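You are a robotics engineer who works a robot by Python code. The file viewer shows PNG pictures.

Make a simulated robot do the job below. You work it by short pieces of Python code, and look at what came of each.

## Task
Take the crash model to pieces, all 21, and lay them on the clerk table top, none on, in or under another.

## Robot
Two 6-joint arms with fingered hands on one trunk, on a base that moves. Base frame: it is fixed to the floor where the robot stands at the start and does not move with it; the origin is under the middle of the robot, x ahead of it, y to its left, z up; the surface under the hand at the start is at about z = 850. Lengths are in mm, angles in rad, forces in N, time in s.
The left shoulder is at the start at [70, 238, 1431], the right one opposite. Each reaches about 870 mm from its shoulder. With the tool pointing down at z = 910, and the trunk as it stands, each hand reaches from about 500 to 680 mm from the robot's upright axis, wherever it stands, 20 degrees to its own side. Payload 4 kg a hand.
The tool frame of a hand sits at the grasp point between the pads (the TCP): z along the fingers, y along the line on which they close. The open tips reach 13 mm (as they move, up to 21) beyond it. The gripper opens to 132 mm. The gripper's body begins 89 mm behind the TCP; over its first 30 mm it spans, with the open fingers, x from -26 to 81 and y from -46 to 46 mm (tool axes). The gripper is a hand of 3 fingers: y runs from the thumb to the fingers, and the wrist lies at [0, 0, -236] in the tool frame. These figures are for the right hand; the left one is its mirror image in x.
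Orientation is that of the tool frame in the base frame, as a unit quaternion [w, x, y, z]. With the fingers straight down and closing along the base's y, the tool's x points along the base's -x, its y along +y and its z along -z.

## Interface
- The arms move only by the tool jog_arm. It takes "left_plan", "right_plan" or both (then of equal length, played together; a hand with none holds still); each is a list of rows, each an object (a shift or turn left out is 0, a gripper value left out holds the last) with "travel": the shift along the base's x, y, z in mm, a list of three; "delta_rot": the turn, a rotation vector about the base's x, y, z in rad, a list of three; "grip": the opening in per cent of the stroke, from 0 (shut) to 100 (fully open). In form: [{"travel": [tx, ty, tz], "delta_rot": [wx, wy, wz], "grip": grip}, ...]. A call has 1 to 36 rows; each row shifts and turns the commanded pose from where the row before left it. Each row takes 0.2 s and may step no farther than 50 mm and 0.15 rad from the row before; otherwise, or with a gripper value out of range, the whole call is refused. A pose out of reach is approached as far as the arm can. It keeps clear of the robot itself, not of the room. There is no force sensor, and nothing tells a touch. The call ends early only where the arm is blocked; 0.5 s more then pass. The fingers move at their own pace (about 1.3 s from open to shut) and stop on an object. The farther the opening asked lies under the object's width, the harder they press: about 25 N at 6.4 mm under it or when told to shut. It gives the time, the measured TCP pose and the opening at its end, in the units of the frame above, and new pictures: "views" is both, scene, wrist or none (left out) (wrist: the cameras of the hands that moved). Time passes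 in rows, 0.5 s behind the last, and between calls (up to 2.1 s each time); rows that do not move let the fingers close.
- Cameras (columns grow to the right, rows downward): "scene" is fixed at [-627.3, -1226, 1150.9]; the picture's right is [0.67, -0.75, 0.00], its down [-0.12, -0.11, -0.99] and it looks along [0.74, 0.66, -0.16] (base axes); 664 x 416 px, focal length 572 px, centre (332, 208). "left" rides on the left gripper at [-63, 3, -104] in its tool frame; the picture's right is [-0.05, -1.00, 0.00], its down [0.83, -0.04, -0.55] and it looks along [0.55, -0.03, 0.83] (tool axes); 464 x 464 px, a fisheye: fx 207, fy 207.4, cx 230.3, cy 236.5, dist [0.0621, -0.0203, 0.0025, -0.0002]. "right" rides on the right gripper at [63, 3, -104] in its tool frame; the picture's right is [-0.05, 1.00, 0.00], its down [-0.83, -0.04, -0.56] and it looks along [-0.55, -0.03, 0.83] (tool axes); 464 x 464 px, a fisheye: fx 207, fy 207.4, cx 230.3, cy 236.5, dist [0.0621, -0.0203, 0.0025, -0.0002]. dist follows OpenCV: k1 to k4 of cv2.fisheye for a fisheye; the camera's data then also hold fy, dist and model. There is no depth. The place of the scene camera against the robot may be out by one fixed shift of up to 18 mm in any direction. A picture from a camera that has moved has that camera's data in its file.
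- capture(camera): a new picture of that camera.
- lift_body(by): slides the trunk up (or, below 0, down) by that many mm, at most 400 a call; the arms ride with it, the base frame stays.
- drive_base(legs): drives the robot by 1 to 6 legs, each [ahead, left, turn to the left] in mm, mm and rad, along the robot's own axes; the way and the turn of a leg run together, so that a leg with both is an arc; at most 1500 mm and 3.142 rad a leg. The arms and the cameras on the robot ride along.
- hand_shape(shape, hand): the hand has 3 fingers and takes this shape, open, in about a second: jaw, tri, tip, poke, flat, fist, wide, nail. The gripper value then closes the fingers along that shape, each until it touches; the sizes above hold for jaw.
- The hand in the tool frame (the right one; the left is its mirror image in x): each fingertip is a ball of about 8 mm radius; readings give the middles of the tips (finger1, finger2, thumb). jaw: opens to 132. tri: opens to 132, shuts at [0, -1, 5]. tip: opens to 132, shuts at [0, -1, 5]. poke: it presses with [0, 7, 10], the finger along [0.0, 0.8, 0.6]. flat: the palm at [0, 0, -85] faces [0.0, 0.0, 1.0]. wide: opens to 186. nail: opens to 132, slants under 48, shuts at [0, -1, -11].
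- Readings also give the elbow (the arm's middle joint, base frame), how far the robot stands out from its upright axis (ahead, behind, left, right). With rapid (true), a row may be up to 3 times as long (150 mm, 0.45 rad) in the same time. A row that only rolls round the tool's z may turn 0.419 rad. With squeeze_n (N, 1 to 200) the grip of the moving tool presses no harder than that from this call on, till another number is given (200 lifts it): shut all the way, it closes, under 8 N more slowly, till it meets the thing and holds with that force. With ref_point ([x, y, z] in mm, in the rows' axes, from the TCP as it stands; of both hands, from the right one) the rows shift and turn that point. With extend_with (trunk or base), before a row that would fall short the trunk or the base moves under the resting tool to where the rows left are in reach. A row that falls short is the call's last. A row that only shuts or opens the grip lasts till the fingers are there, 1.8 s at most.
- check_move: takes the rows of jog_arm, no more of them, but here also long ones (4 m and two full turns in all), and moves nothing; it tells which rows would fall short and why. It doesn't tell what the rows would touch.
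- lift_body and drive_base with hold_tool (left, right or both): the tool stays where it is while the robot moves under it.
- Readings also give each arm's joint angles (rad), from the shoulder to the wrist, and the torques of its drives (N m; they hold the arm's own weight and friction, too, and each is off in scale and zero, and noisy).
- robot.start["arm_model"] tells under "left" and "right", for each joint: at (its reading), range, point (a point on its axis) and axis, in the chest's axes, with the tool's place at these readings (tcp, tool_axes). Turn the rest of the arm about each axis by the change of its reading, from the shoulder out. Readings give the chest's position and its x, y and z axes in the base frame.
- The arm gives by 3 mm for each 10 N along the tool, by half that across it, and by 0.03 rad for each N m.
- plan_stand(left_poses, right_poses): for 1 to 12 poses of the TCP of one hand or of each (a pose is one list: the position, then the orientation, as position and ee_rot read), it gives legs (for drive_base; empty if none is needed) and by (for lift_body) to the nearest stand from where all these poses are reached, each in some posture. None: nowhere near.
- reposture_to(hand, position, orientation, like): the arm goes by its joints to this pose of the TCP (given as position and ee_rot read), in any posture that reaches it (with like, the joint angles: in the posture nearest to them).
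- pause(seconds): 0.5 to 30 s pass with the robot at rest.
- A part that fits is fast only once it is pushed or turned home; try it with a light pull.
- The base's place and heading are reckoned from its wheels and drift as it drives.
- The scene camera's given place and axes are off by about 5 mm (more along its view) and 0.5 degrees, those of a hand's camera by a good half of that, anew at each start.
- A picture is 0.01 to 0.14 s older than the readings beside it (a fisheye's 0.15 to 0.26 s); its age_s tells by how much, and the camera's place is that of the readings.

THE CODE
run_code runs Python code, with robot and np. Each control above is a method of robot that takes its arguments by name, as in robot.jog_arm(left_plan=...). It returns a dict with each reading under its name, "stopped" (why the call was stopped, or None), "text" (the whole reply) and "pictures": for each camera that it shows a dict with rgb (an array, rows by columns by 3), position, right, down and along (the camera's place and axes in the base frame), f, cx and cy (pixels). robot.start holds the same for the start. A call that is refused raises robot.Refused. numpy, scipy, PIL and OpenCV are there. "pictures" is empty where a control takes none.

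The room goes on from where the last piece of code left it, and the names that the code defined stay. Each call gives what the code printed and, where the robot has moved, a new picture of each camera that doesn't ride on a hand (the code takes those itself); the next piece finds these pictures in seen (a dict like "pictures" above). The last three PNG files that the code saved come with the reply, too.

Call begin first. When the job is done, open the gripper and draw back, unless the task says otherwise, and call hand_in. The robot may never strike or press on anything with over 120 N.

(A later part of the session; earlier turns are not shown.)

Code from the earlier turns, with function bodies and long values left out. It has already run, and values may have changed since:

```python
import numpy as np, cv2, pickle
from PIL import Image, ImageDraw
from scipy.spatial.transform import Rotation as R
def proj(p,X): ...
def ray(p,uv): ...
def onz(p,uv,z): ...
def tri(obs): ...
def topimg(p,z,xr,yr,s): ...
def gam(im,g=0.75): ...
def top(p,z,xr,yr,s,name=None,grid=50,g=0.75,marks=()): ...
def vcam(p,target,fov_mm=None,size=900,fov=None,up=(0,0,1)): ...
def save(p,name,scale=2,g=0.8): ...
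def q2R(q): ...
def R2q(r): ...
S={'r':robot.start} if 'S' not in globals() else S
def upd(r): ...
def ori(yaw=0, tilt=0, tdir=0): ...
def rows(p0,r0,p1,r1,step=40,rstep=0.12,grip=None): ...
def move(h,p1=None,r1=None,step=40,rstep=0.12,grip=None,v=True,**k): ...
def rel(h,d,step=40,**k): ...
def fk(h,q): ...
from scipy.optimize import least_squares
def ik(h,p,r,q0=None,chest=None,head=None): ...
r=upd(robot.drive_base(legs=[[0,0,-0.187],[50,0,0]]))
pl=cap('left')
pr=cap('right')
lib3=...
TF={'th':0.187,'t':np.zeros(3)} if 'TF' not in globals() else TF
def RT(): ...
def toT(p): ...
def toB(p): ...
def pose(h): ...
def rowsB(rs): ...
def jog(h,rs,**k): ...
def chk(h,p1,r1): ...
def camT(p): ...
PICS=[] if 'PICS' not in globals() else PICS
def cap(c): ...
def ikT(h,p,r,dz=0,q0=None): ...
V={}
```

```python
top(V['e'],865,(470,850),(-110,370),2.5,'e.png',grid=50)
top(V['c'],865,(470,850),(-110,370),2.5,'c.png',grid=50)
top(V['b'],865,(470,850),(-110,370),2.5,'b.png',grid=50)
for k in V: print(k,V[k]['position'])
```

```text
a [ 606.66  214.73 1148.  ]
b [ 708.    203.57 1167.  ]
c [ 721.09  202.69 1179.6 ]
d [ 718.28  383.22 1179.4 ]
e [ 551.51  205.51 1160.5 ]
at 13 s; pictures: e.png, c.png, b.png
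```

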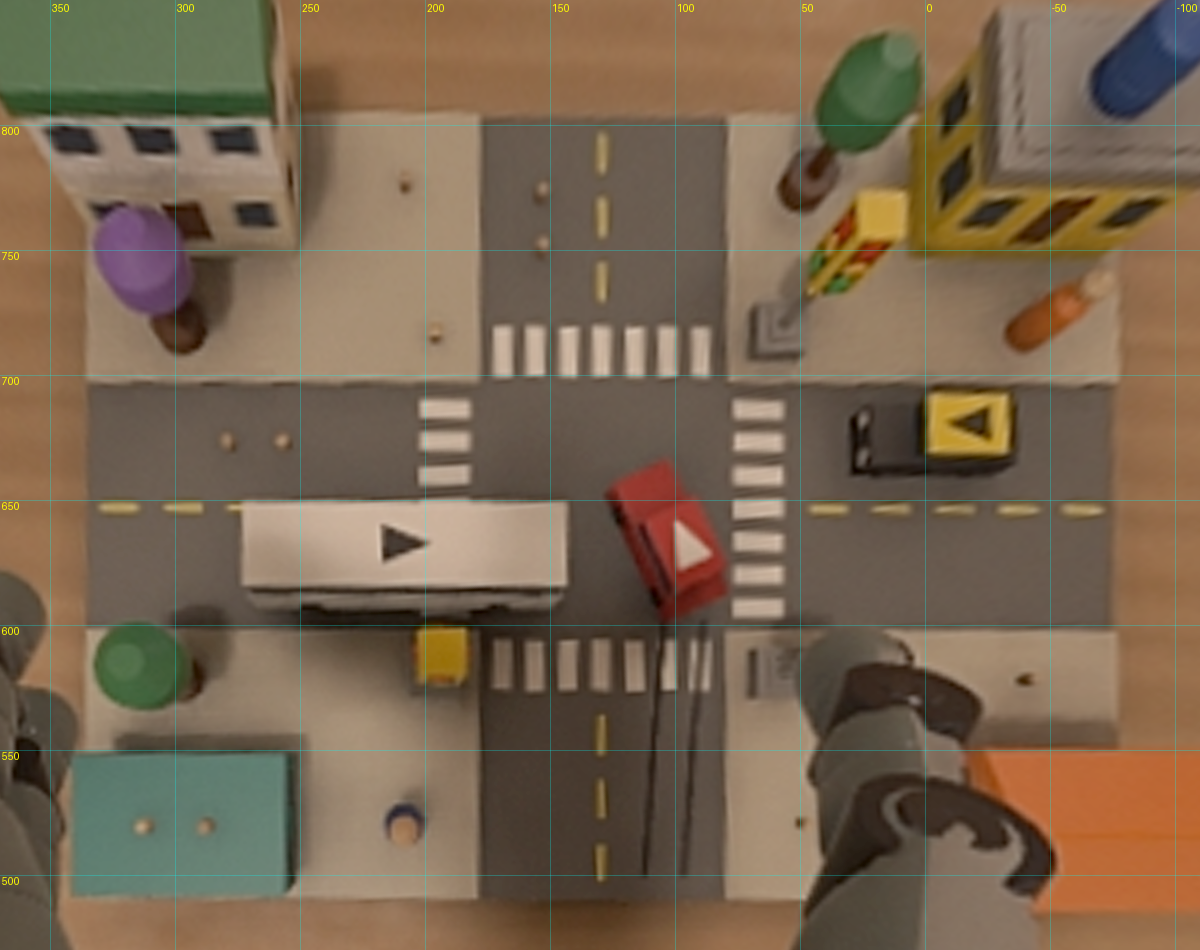

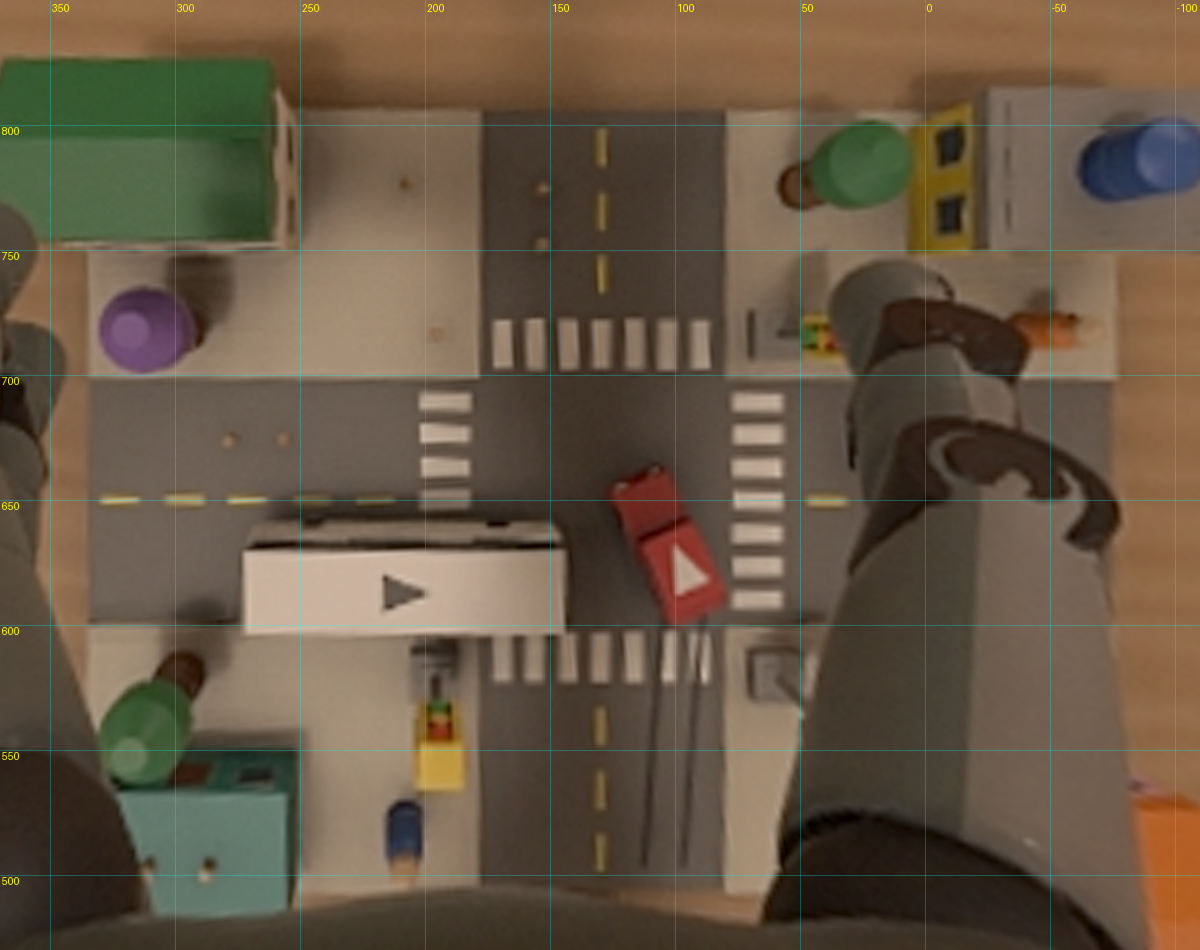

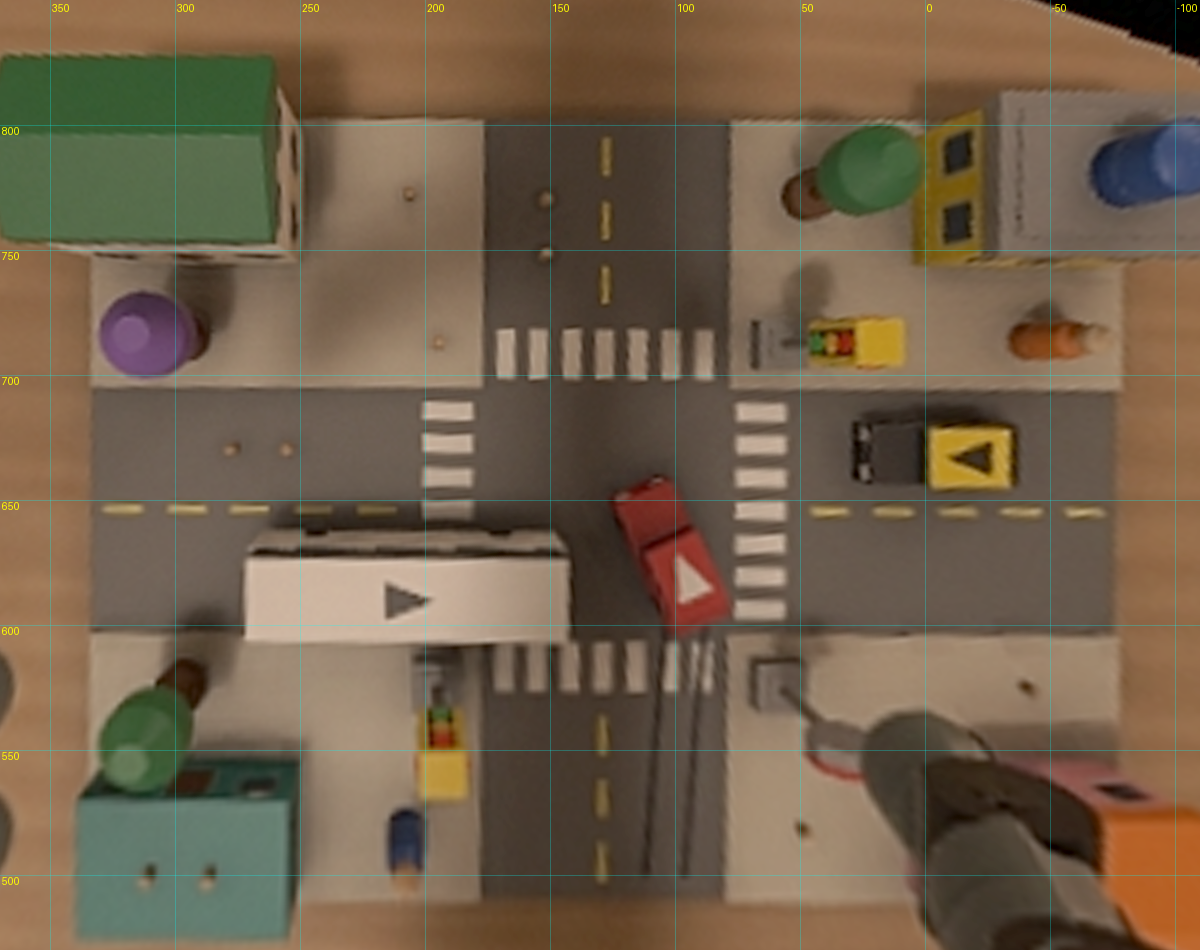

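```python
def look(h,k=None):
    upd(robot.pause(seconds=0.5)); p=cap(h)
    if k: V[k]=p
    return p
move('left',[560,200,1040],ori(-90,0,0),rstep=0.14); look('left','f')
move('left',[620,300,1050],ori(-90,0,0)); look('left','g')
move('left',[600,200,1040],ori(-180,0,0),rstep=0.14); look('left','h')
move('left',[520,170,1010],ori(-180,0,0)); look('left','i')
for k in 'fhi': save(V[k],k+'.png')
```

```text
left at [ 559.54  197.47 1042.1 ] err [-0.5 -2.5  2.1] rot err [-0.  0. -0.] open 131.9 t 16.1
left at [ 617.41  300.42 1051.5 ] err [-2.6  0.4  1.5] rot err [-0.  0.  0.] open 131.9 t 17.7
left at [ 602.34  199.36 1038.7 ] err [ 2.3 -0.6 -1.3] rot err [0. 0. 0.] open 131.9 t 21.1
left at [ 549.77  178.11 1021.6 ] err [29.8  8.1 11.6] rot err [-0.01  0.   -0.  ] open 131.9 t 22.7
at 23 s; pictures: scene, f.png, h.png, i.png
```

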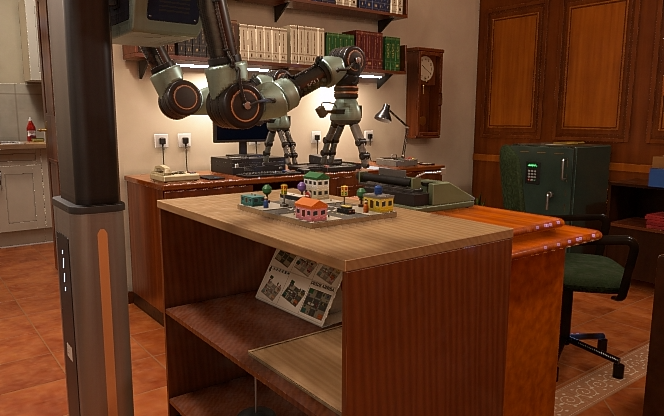

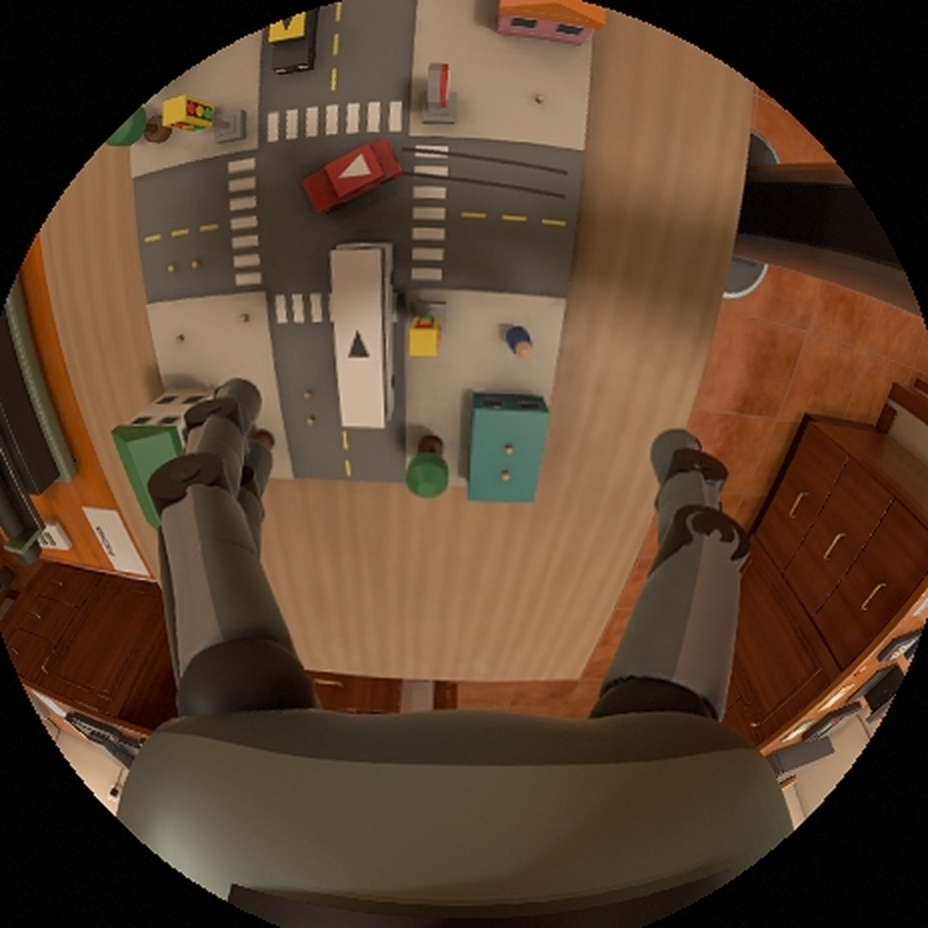

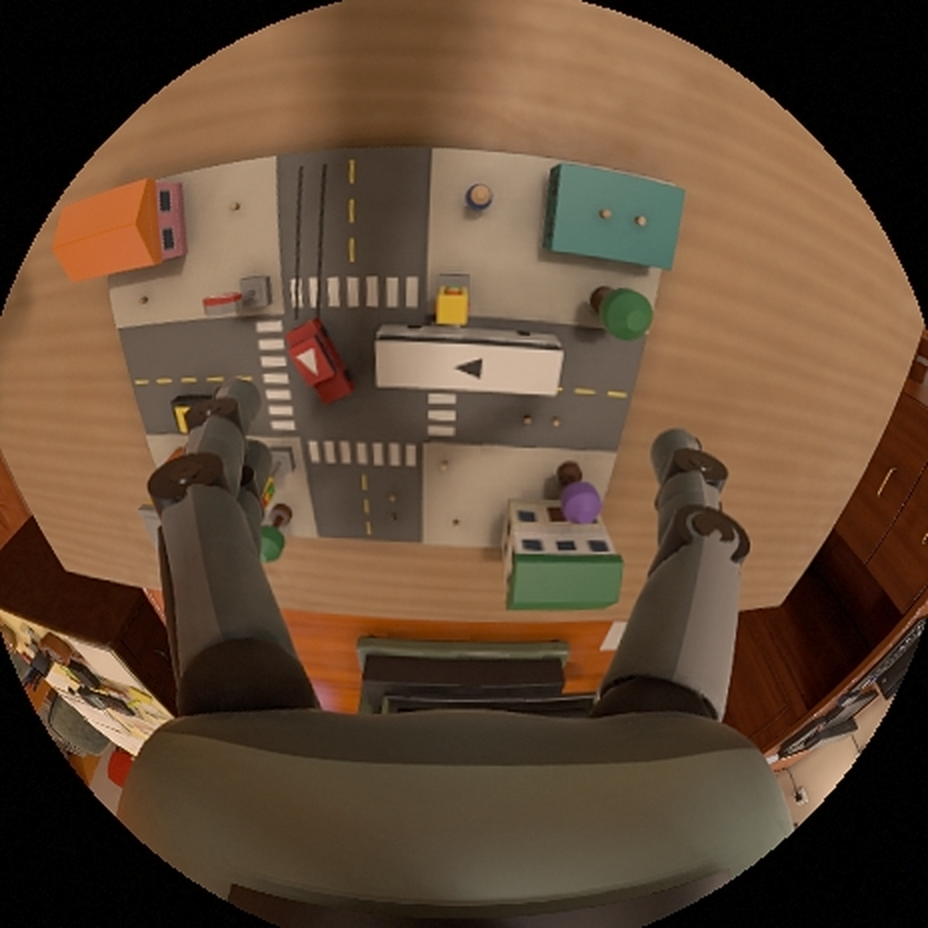

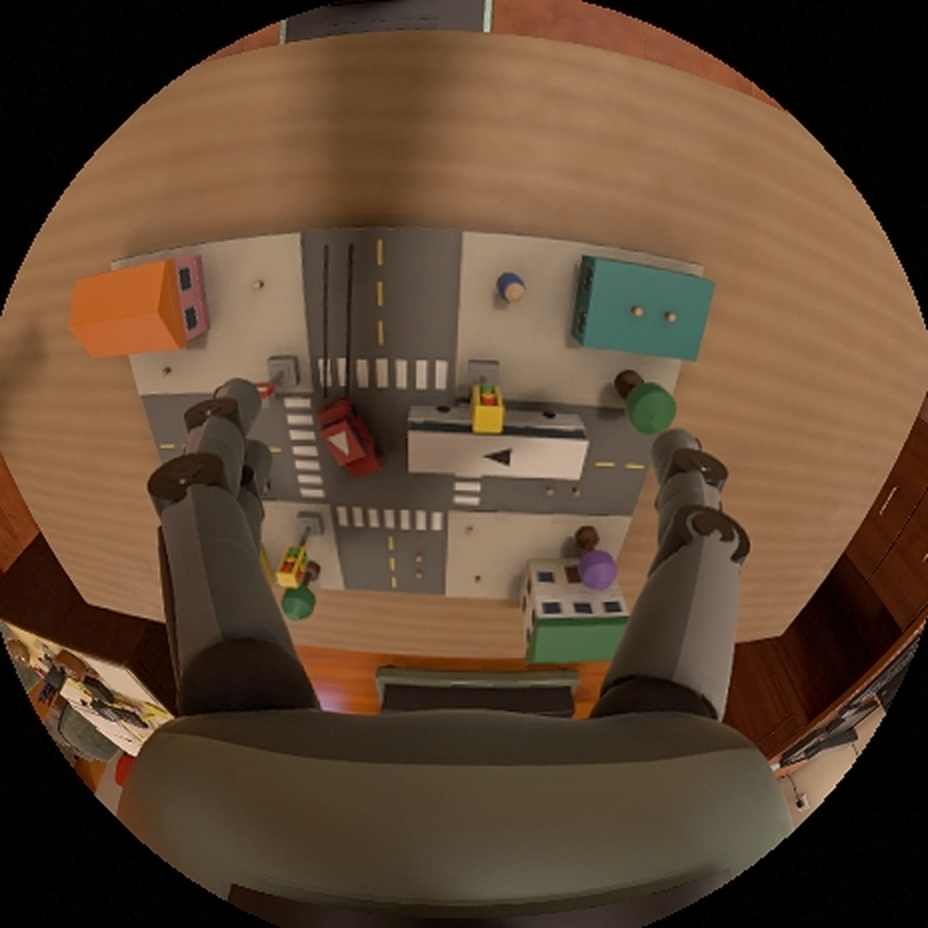

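```python
print(S['r']['text'][:600])
lib4=r'''
def upd(r):
    if 'left_position' in r or 'right_position' in r:
        S['r']={**S['r'],**{k:v for k,v in r.items() if k!='pictures'}}
    if r.get('stopped'): print('STOPPED:',r['stopped'])
    for l in r.get('text','').split('\n'):
        if l.split(':')[0] not in r and l.strip(): print('  >>',l[:400])
    return r
def lmset(pitch=13.2,cw=62.5,d0=91,dp=25.5):
    L=[];K=[]
    for i in range(-3,4):
        L+= [(cw,i*pitch),(-cw,i*pitch),(i*pitch,cw),(i*pitch,-cw)]; K+=['w']*4
    for i in range(5):
        L+=[(0,d0+i*dp),(0,-d0-i*dp)]; K+=['y']*2
    for i in range(3):
        L+=[(d0+i*dp,0),(-d0-i*dp,0)]; K+=['y']*2
    return np.array(L,float),K
def lmworld(B,L):
    c,s=np.cos(B[3]),np.sin(B[3])
    return np.c_[B[0]+c*L[:,0]-s*L[:,1],B[1]+s*L[:,0]+c*L[:,1],np.full(len(L),B[2])]
def detect(p,B,L,K,search=7):
    s=3; xr=(B[0]-180,B[0]+180); yr=(B[1]-230,B[1]+230)
    im=topimg(p,B[2],xr,yr,s).astype(np.float32)
    g=im[...,0]*0.5+im[...,1]*0.5; ye=(im[...,0]+im[...,1])/2-im[...,2]
    W=lmworld(B,L); cand=[]; 
    for i,(w,k,l) in enumerate(zip(W,K,L)):
        if k=='w': hx,hy=(10,3.6) if abs(l[0])>55 else (3.6,10)
        else: hx,hy=(7.5,1.6) if abs(l[0])>55 else (1.6,7.5)
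        nx,ny=int((hx+2.8)*s),int((hy+2.8)*s)
        t=np.zeros((2*nx+1,2*ny+1),np.float32); t[nx-int(hx*s):nx+int(hx*s)+1,ny-int(hy*s):ny+int(hy*s)+1]=1
        t=cv2.GaussianBlur(t,(0,0),2.2)
        v=int(round((xr[1]-w[0])*s)); u=int(round((yr[1]-w[1])*s)); m=int(search*s)
        src=g
        pa=src[v-nx-m:v+nx+m+1,u-ny-m:u+ny+m+1]
        if pa.shape!=(2*(nx+m)+1,2*(ny+m)+1) or pa.min()<8: continue
        cc=cv2.matchTemplate(pa,t,cv2.TM_CCOEFF_NORMED)
        a,b=np.unravel_index(cc.argmax(),cc.shape)
        if cc[a,b]<0.86 or a in(0,2*m) or b in(0,2*m): continue
        da=0.5*(cc[a-1,b]-cc[a+1,b])/(cc[a-1,b]-2*cc[a,b]+cc[a+1,b]); db=0.5*(cc[a,b-1]-cc[a,b+1])/(cc[a,b-1]-2*cc[a,b]+cc[a,b+1])
        X=np.array([xr[1]-(v-m+a+da)/s,yr[1]-(u-m+b+db)/s,B[2]])
        cand.append((i,proj(p,X),X[:2]-w[:2]))
    return cand
def corr(p,x):
    # x: shift (tool axes) and turn (tool axes) of the camera on its mount
    Rt=p['tcp'][1]; q=dict(p); q['position']=p['position']+Rt.apply(x[:3]); dR=R.from_rotvec(Rt.apply(x[3:6]))
    for k in ('right','down','along'): q[k]=dR.apply(p[k])
    return q
'''
open('lib4.py','w').write(lib4); exec(lib4)
L,K=lmset(); B=np.array([647,129,863,0.])
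D={}
for k in V:
    D[k]=detect(V[k],B,L,K,search=6.3)
    e=np.array([c[2] for c in D[k]]); print(k,len(e),np.median(e,0),e.std(0))
def res(x,keys):
    L,_=lmset(*x[10:14]); W=lmworld(x[6:10],L); out=[]
    for k in keys:
        q=corr(V[k],x[:6]); idx=[c[0] for c in D[k]]
        out.append((proj(q,W[idx])-np.array([c[1] for c in D[k]])).ravel())
    return out
keys=list(V)
x0=np.r_[np.zeros(6),B,13.2,62.5,91,25.5]
s=least_squares(lambda x:np.r_[np.concatenate(res(x,keys)),x[:3]/3,x[3:6]/0.005],x0,loss='soft_l1',f_scale=0.7,x_scale=np.r_[1,1,1,.005,.005,.005,1,1,1,.005,1,1,1,1])
np.set_printoptions(precision=4); print(s.x); np.set_printoptions(precision=2)
for k,r_ in zip(keys,res(s.x,keys)): r_=r_.reshape(-1,2); print(k,np.median(r_,0),r_.std(0))
```

```text
time: 23.2
left_position: [573.1, 72.6, 1021.6]
left_ee_rot: [0.003, 0.996, -0.095, -0.002]
left_opening: 131.9
left_shape: jaw
left_fingertips: [[-11.7, 73.6, 5.5], [12.2, 74.4, 5.3], [0.3, -75.1, 4.1]]
left_joint angles: [0.281, -0.164, 0.0, 1.581, -0.159, -1.862, -1.574]
left_joint torques: [8.58, -1.26, -1.69, 7.57, -0.32, -0.05, 0.16]
left_elbow: [268.8, 136.4, 1197.7]
right_position: [430.5, -320.7, 1045.1]
right_ee_rot: [-0.001, 0.094, 0.996, 0.0]
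right_opening: 132.1
right_shape: jaw
right_fingertips: [[12.4, 73.1, 4.9], [-12.1, 74.8, 4.7], [0.6, -75.6, 3.7]]
right_joint angles: [0.101
a 33 [ 0.63 -0.61] [0.37 0.42]
b 35 [-1.42 -1.19] [0.5  0.59]
c 30 [2.59 0.03] [0.36 0.53]
d 20 [0.1  4.14] [0.49 0.45]
e 35 [ 0.43 -0.11] [0.59 0.51]
f 32 [-2.57 -0.68] [0.36 0.36]
g 26 [-0.77  1.24] [0.65 0.52]
h 34 [-1.99 -1.38] [0.51 0.71]
i 29 [-2.05 -2.26] [0.33 0.49]
[ -0.6809  -0.148   -5.2741  -0.0012  -0.0005  -0.0062 646.7036 127.4307 864.0297   0.0028  13.4721  63.988   92.2201  25.9828]
a [-0.    2.09] [0.23 0.28]
b [-0.29 -0.46] [0.21 0.24]
c [-0.21  0.2 ] [0.2  0.14]
d [ 0.53 -0.48] [0.15 0.15]
e [0.15 0.15] [0.14 0.17]
f [-0.52 -0.36] [0.14 0.17]
g [ 0.3  -0.21] [0.23 0.27]
h [0.14 0.24] [0.27 0.18]
i [ 0.32 -0.12] [0.12 0.19]
at 23 s; pictures: none, as the robot has not moved
```

```python
XL=s.x[:6].copy()
def tipview(p,xs,name,size=900,fov=170):
    P,Rt=p['tcp']; q=vcam(p,P+Rt.apply([0,0,4]),fov_mm=fov,size=size,up=-p['down']); im=Image.fromarray(gam(q['rgb'],0.6)); d=ImageDraw.Draw(im)
    for x,col in zip(xs,[(255,0,0),(0,255,255),(255,255,0)]):
        pc=corr(p,x)
        for t in p['tips']:
            C=P+Rt.apply(t); a=C-pc['position']; a/=np.linalg.norm(a); e1=np.cross(a,[0.3,0.2,1]); e1/=np.linalg.norm(e1); e2=np.cross(a,e1)
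            an=np.linspace(0,2*np.pi,40); ring=C+8*(np.outer(np.cos(an),e1)+np.outer(np.sin(an),e2))
            uv=proj(q,p['position']+100*ray(p,proj(pc,ring)))
            d.line([tuple(u) for u in uv],fill=col)
    im.save(name)
move('left',[560,420,1000],ori(-180,0,0),grip=100); p1=look('left','j')
jog('left',[{'grip':30}]); p2=look('left','k')
tipview(p1,[np.zeros(6),XL],'a.png',1100,210); tipview(p2,[np.zeros(6),XL],'b.png',900,110)
print(p2['tips'],S['r']['left_opening'])
```

```text
left at [558.01 421.28 997.9 ] err [-2.   1.3 -2.1] rot err [ 0. -0. -0.] open 131.9 t 25.8
[[-11.1, 27.8, 5.6], [12.4, 27.6, 4.8], [-0.3, -29.0, 3.8]] 40.3
at 29 s; pictures: scene, a.png, b.png
```

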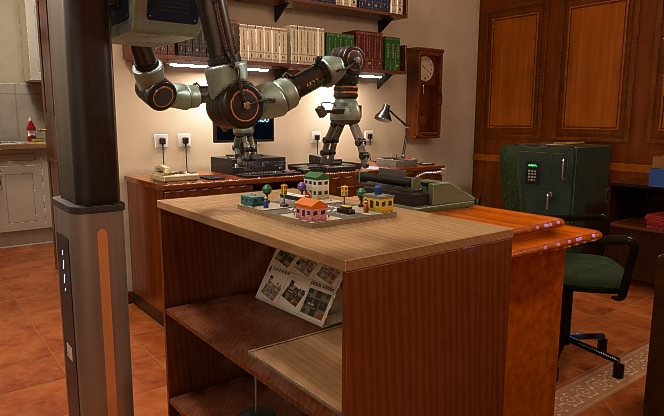

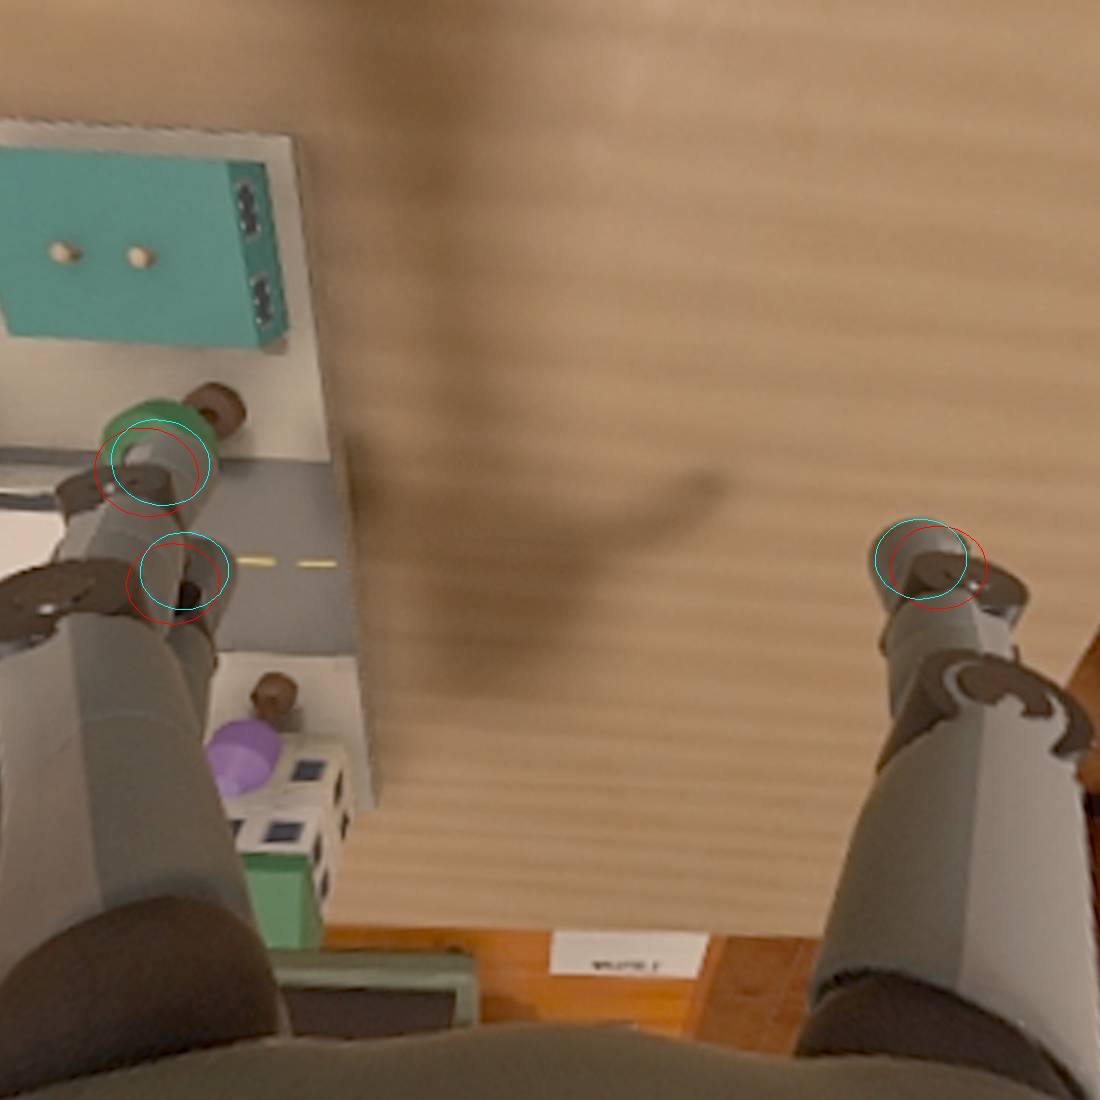

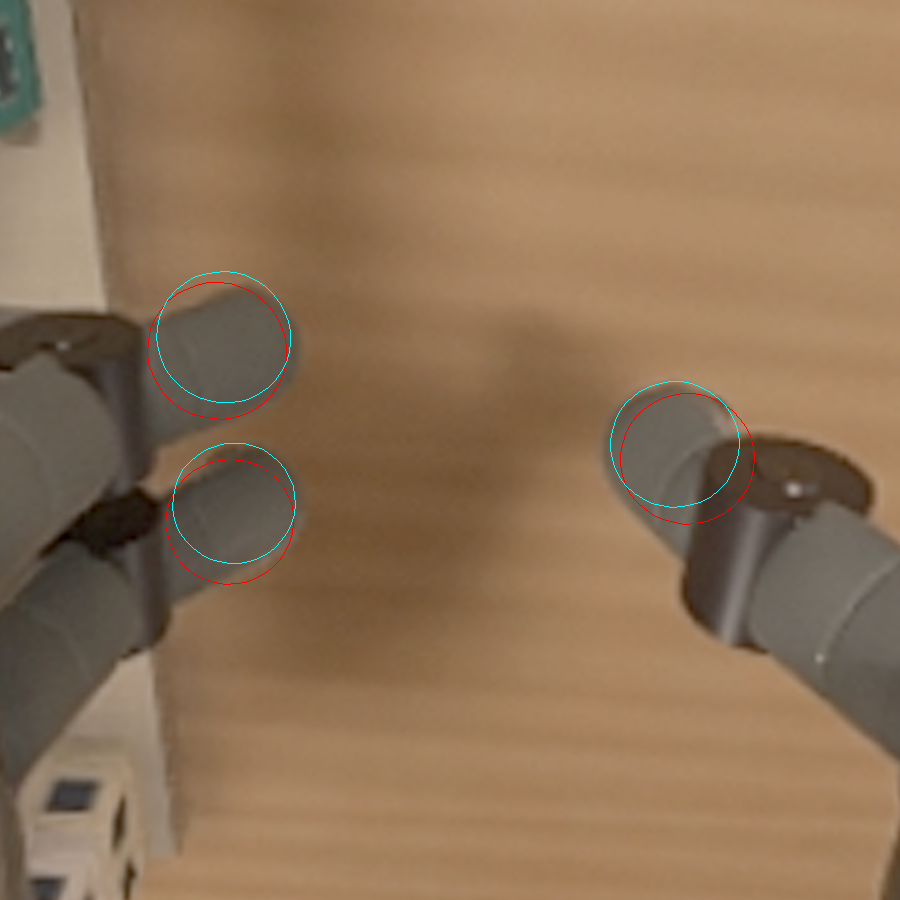

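```python
B=s.x[6:10].copy(); L,K=lmset(*s.x[10:14]); LW=lmworld(B,L)
CAL={'left':XL,'right':np.zeros(6)}
lib5=r'''
def refine(p,search=6,v=False):
    d=detect(p,B,L,K,search=search)
    if len(d)<6: 
        if v: print('few marks',len(d))
        return p,None
    idx=[c[0] for c in d]; uv=np.array([c[1] for c in d])
    def mk(x):
        q=dict(p); q['position']=p['position']+x[:3]; dR=R.from_rotvec(x[3:6])
        for k in ('right','down','along'): q[k]=dR.apply(p[k])
        return q
    s=least_squares(lambda x:np.r_[(proj(mk(x),LW[idx])-uv).ravel()/0.3,x[:2]/4,x[2]/1.5,x[3:5]/0.002,x[5]/0.006],np.zeros(6),loss='soft_l1',x_scale=np.r_[1,1,1,.005,.005,.005])
    if v: print('marks',len(d),'shift',np.round(s.x[:3],1),'turn',np.round(s.x[3:]*1000,1),'rms',np.round(np.std(s.fun[:-6])*0.3,2))
    return mk(s.x),s.x
def look(h,k=None,wait=0.5):
    if wait: upd(robot.pause(seconds=wait))
    p=corr(cap(h),CAL[h])
    if k: V[k]=p
    return p
'''
open('lib5.py','w').write(lib5); exec(lib5)
Vraw=dict(V); W={}
for k in V:
    V[k]=corr(Vraw[k],XL); print(k,end=' '); W[k],_=refine(V[k],v=True)
top(W['e'],866,(470,830),(-100,360),2.6,'e.png',grid=20)
top(W['i'],866,(470,830),(-100,360),2.6,'i.png',grid=20)
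top(W['b'],866,(470,830),(-100,360),2.6,'b.png',grid=20)
```

```text
a marks 33 shift [-3.   0.6  1.6] turn [-1.   0.4 -0.9] rms 0.11
b marks 35 shift [1.1 0.9 0.1] turn [-0.5  1.3  0.9] rms 0.19
c marks 31 shift [-0.1  0.5  0.4] turn [-0.1  0.3 -1.2] rms 0.18
d marks 20 shift [ 0.6 -0.2  1.2] turn [0.  0.1 1.7] rms 0.11
e marks 36 shift [ 0.3 -0.3 -0.7] turn [ 0.1  0.2 -1.4] rms 0.13
f marks 32 shift [ 0.8 -0.3  0.8] turn [-0.4  1.  -0.7] rms 0.11
g marks 26 shift [-0.3 -0.6 -1. ] turn [0.1 0.1 0.7] rms 0.17
h marks 34 shift [ 0.8 -0.9 -0.9] turn [ 2.5 -0.   0.6] rms 0.1
i marks 29 shift [-0.6  0.  -0. ] turn [ 2.1 -1.1 -0.3] rms 0.13
j marks 22 shift [-1.1 -0.3  0.4] turn [ 0.7 -1.  -0.3] rms 0.15
k marks 25 shift [-1.2  0.2  0.5] turn [ 0.1 -0.7 -0.7] rms 0.13
at 29 s; pictures: e.png, i.png, b.png
```

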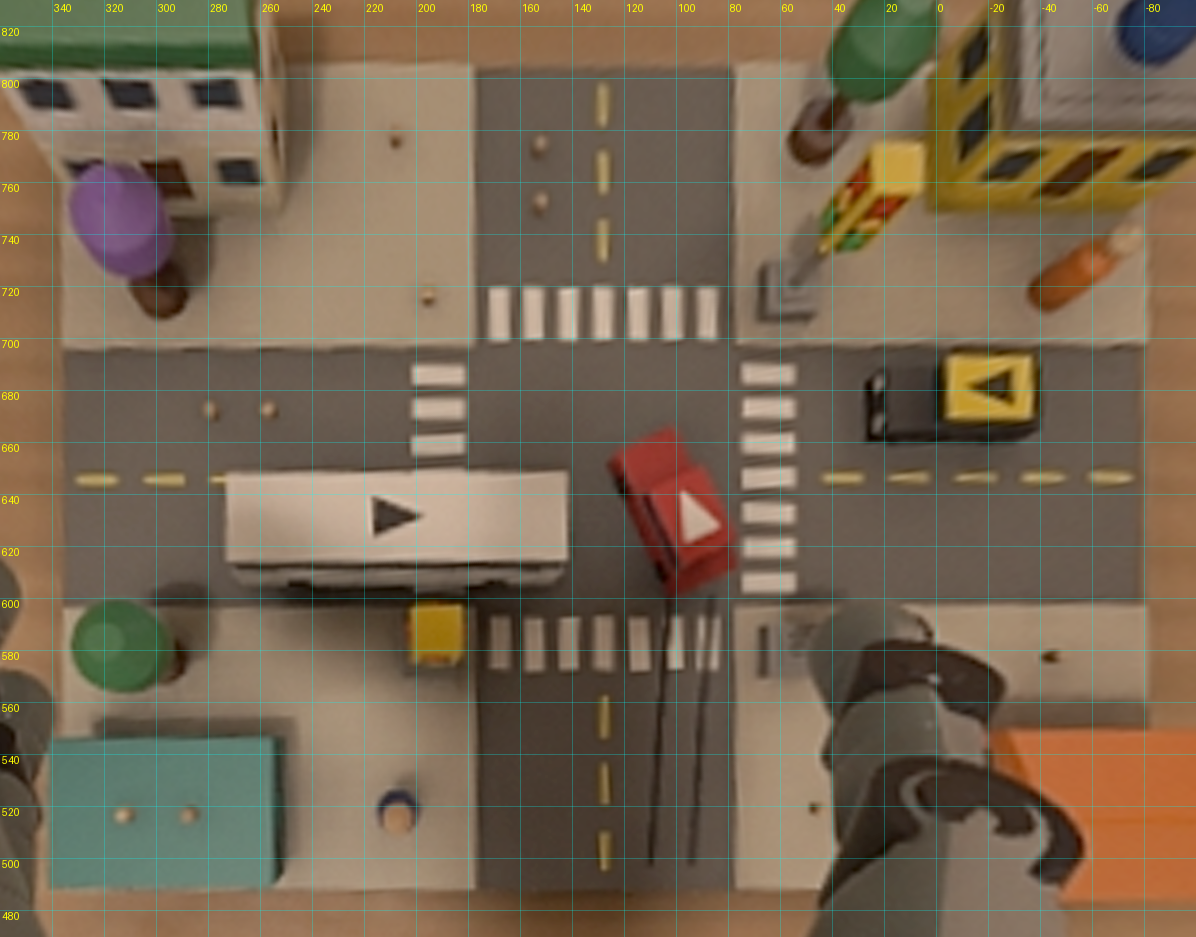

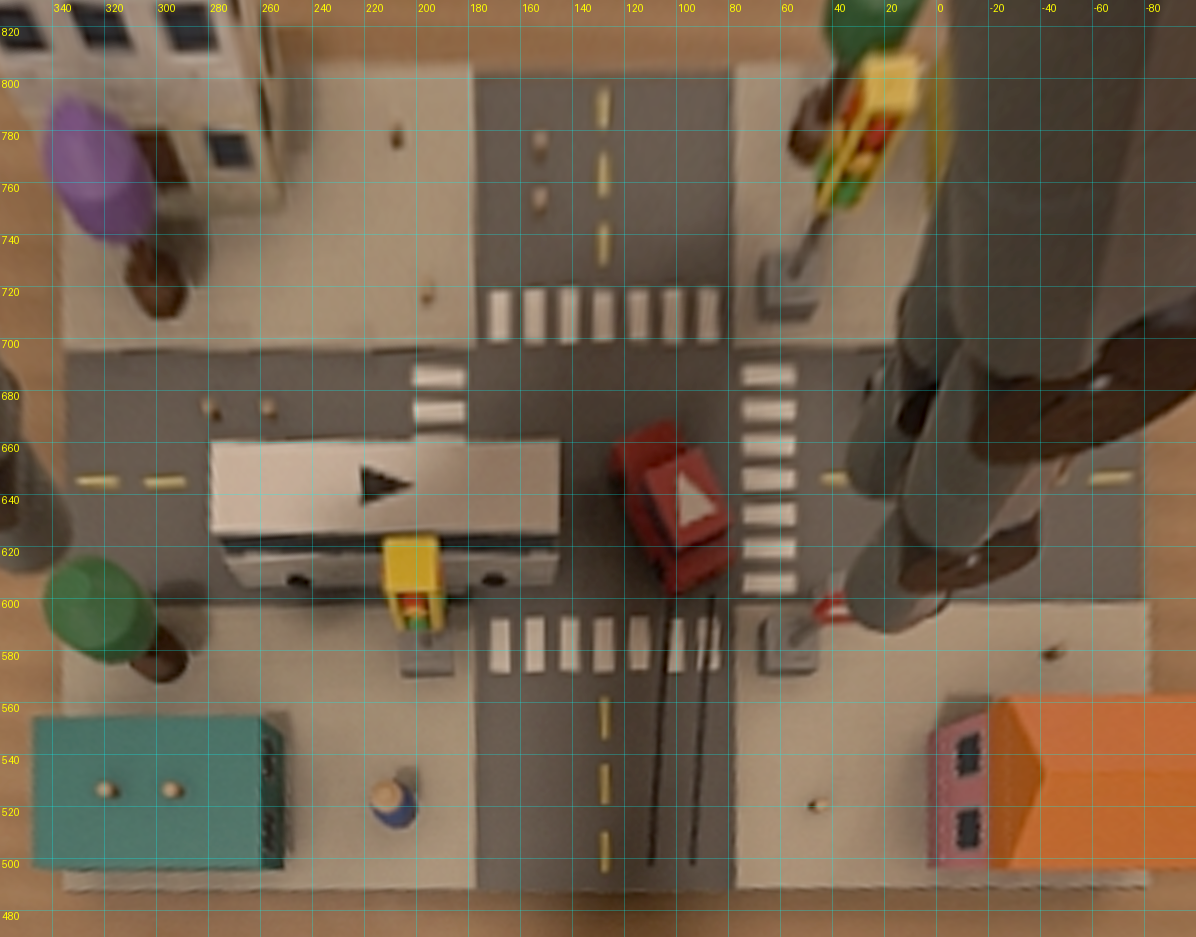

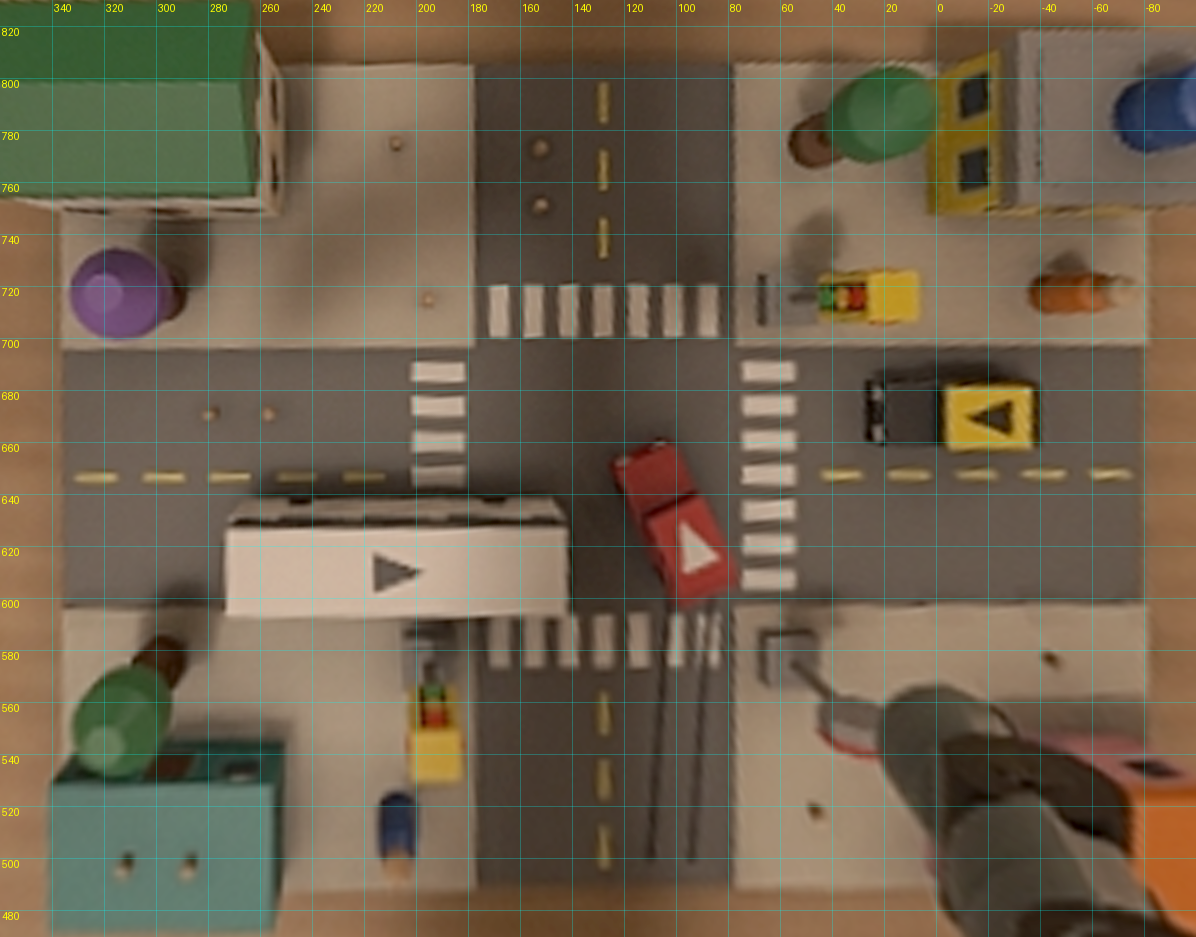

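```python
def tt(name,**o):
    obs=[(W[k],proj(W[k],np.array([830-v/2.6,360-u/2.6,866]))) for k,(u,v) in o.items()]
    X,e=tri(obs); print(name,np.round(X,1),np.abs(e).max()); return X
tt('bluehead',e=(398,818),i=(386,795),b=(398,868))
tt('tlA',e=(437,631),i=(411,563),b=(436,757))
tt('treeA',e=(103,642),i=(75,588),b=(103,747))
tt('purple',e=(100,190),b=(103,293),i=(75,125))
for a,b_,c in zip([(226,472),(568,470),(568,560),(226,563)],[(210,441),(560,439),(560,533),(210,535)],[(226,528),(569,526),(569,615),(226,616)]): tt('bus',e=a,i=b_,b=c)
for a,b_,c in zip([(48,738),(273,737),(273,887),(48,889)],[(33,717),(260,716),(260,868),(33,869)],[(50,783),(274,781),(274,932),(50,933)]): tt('teal',e=a,i=b_,b=c)
tt('peg',e=(124,815),i=(105,790),b=(124,870)); tt('peg',e=(189,815),i=(171,790),b=(188,870))
tt('red',e=(695,519),i=(692,499),b=(693,552)); tt('taxi',e=(998,387),b=(998,417))
tt('tlB',e=(897,169),i=(893,82),b=(893,296)); tt('orhead',e=(1125,240),b=(1122,292))
def mosaic(ims,name,cols=2):
    ims=[Image.fromarray(i) if isinstance(i,np.ndarray) else i for i in ims]
    w=max(i.width for i in ims); h=max(i.height for i in ims); rws=(len(ims)+cols-1)//cols
    M=Image.new('RGB',(w*cols,h*rws))
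    for n,i in enumerate(ims): M.paste(i,((n%cols)*w,(n//cols)*h))
    M.save(name)
mosaic([gam(vcam(W[k],[775,290,915],170,600)['rgb'],0.7) for k in 'eijf'],'a.png')
mosaic([gam(vcam(W[k],t,170,600)['rgb'],0.7) for k,t in [('e',[770,-20,900]),('c',[770,-20,900]),('a',[530,-10,900]),('b',[530,-10,900])]],'b.png')
```

```text
bluehead [519.3 206.8 899.3] 0.3
tlA [578.5 195.1 937.4] 0.3
treeA [576.3 296.5 927.1] 0.8
purple [716.  297.9 924.8] 0.6
bus [636.6 265.1 901.9] 0.2
bus [637.3 148.9 901.8] 0.3
bus [606.8 148.7 900.8] 0.3
bus [606.1 265.5 900.4] 0.3
teal [546.4 327.8 896. ] 0.2
teal [546.9 250.2 895.6] 0.5
teal [495.  250.  896.3] 0.4
teal [494.5 327.6 896.2] 0.1
peg [520.6 299.6 902.2] 0.4
peg [520.6 277.8 902.1] 0.3
red [624.5 101.4 888.9] 0.2
taxi [672.3  -8.6 886.2] 0.1
tlB [714.6  59.6 936.3] 0.2
orhead [716.8 -41.9 899. ] 0.0
at 29 s; pictures: a.png, b.png
```

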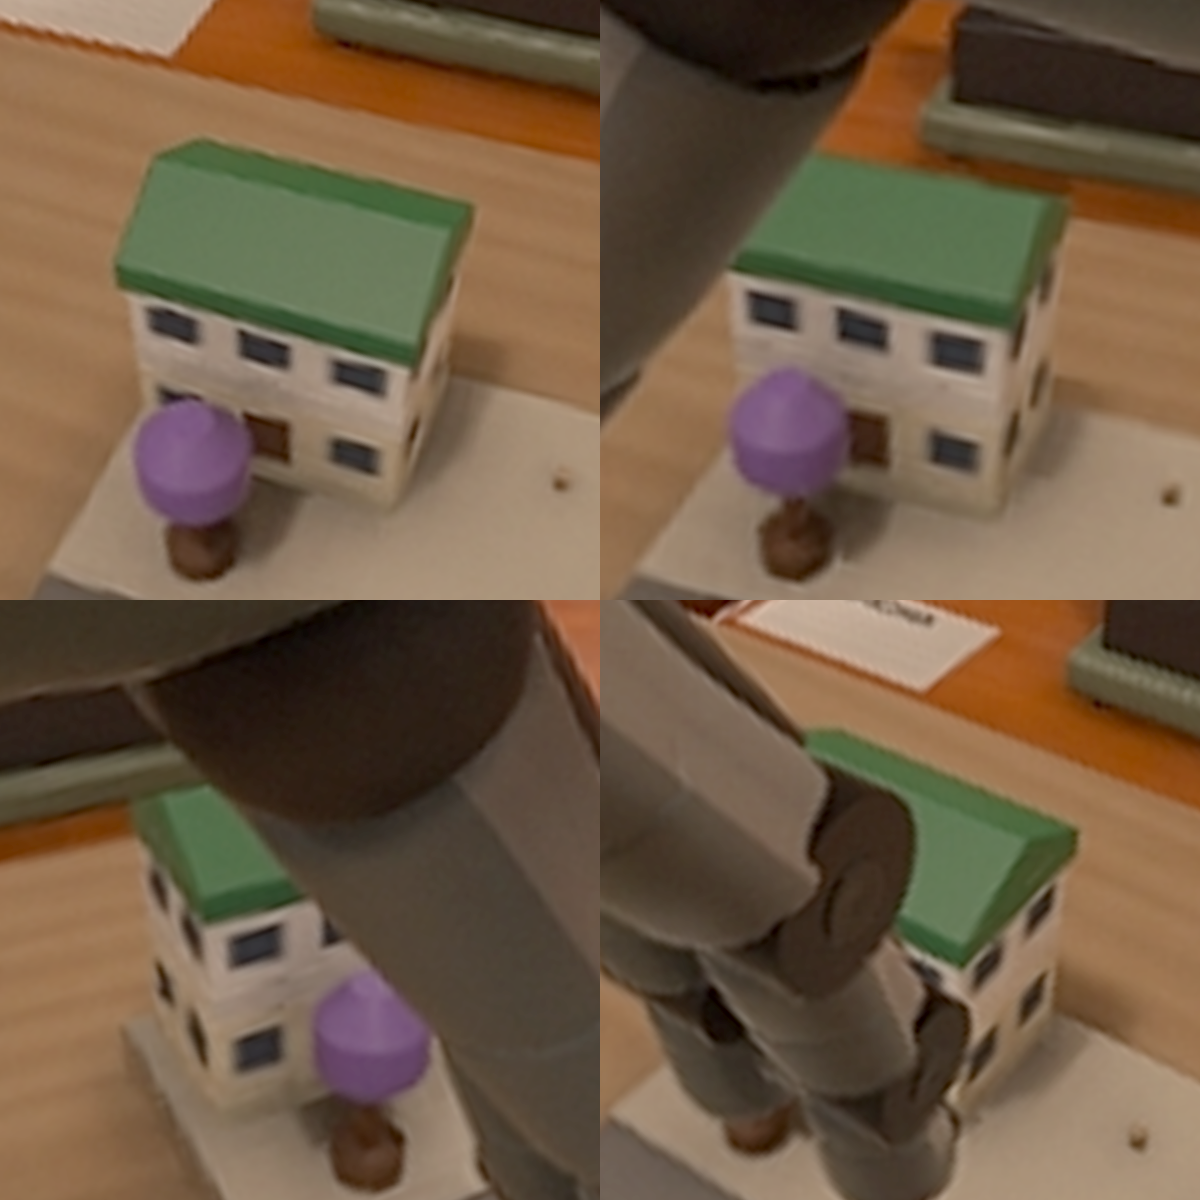

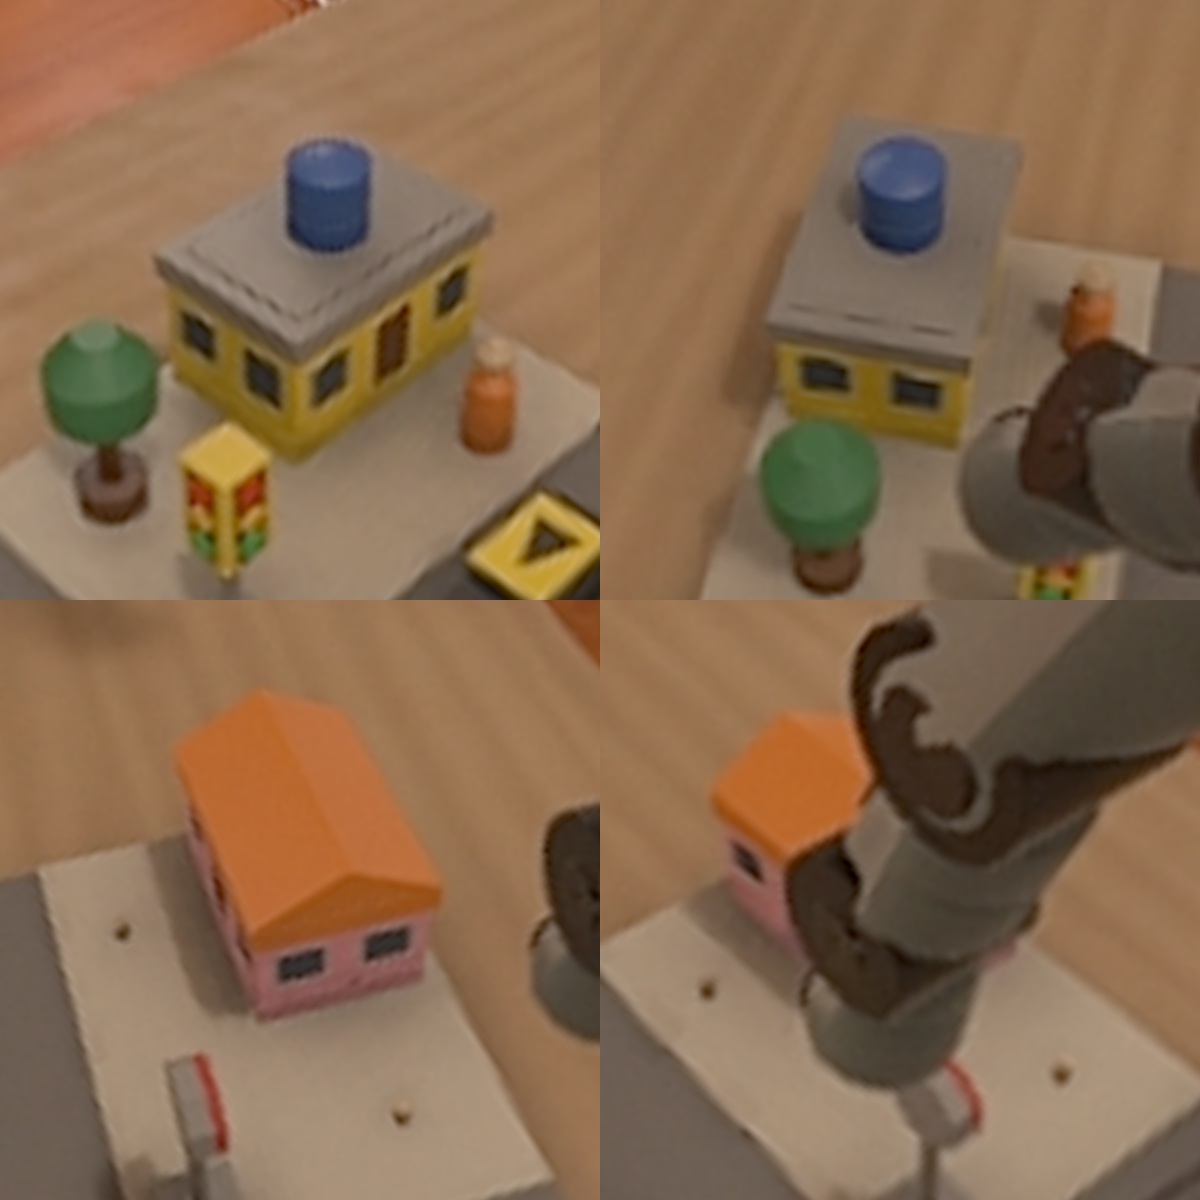

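```python
ims=[];HS={}
for sh in ['tri','tip','nail','jaw']:
    upd(robot.hand_shape(shape=sh,hand='left'))
    for g in (50,25,10):
        jog('left',[{'grip':g}]); p=look('left',wait=0); HS[sh,g]=p
        print(sh,g,S['r']['left_opening'],p['tips'])
        P,Rt=p['tcp']; q=vcam(p,P+Rt.apply([0,0,-15]),fov_mm=150,size=400,up=-p['down']); ims.append(gam(q['rgb'],0.6))
mosaic(ims,'a.png',3)
```

```text
tri 50 66.0 [[-12.1, 40.1, 6.0], [12.3, 40.5, 5.6], [0.4, -43.0, 4.6]]
tri 25 31.8 [[-12.7, 25.4, 5.6], [11.6, 25.4, 6.4], [-0.1, -25.2, 4.3]]
tri 10 12.6 [[-12.5, 13.8, 5.0], [11.8, 13.5, 5.1], [0.6, -13.8, 3.9]]
tip 50 66.2 [[-12.2, 40.3, 4.9], [11.3, 39.7, 4.7], [0.3, -42.9, 3.3]]
tip 25 33.1 [[-11.3, 24.6, 4.4], [12.0, 24.4, 5.8], [-0.6, -24.9, 4.6]]
tip 10 12.8 [[-11.7, 12.7, 5.6], [11.7, 12.7, 5.3], [-0.3, -14.0, 4.5]]
nail 50 66.3 [[-12.4, 40.6, 0.3], [11.7, 41.4, 0.7], [-1.1, -41.7, -0.1]]
nail 25 34.4 [[-11.8, 23.4, -10.8], [12.0, 24.4, -11.1], [-0.3, -26.7, -11.5]]
nail 10 13.1 [[-12.9, 13.7, -10.3], [12.8, 13.9, -9.8], [0.0, -16.0, -12.2]]
jaw 50 65.8 [[-11.6, 40.8, 5.5], [12.0, 40.6, 4.8], [0.7, -42.5, 4.1]]
jaw 25 33.2 [[-11.9, 24.1, 4.9], [12.2, 24.5, 4.4], [0.6, -25.6, 3.6]]
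jaw 10 14.1 [[-11.9, 13.0, 3.7], [11.6, 12.2, 4.7], [-0.1, -10.2, 1.7]]
at 51 s; pictures: scene, a.png
```

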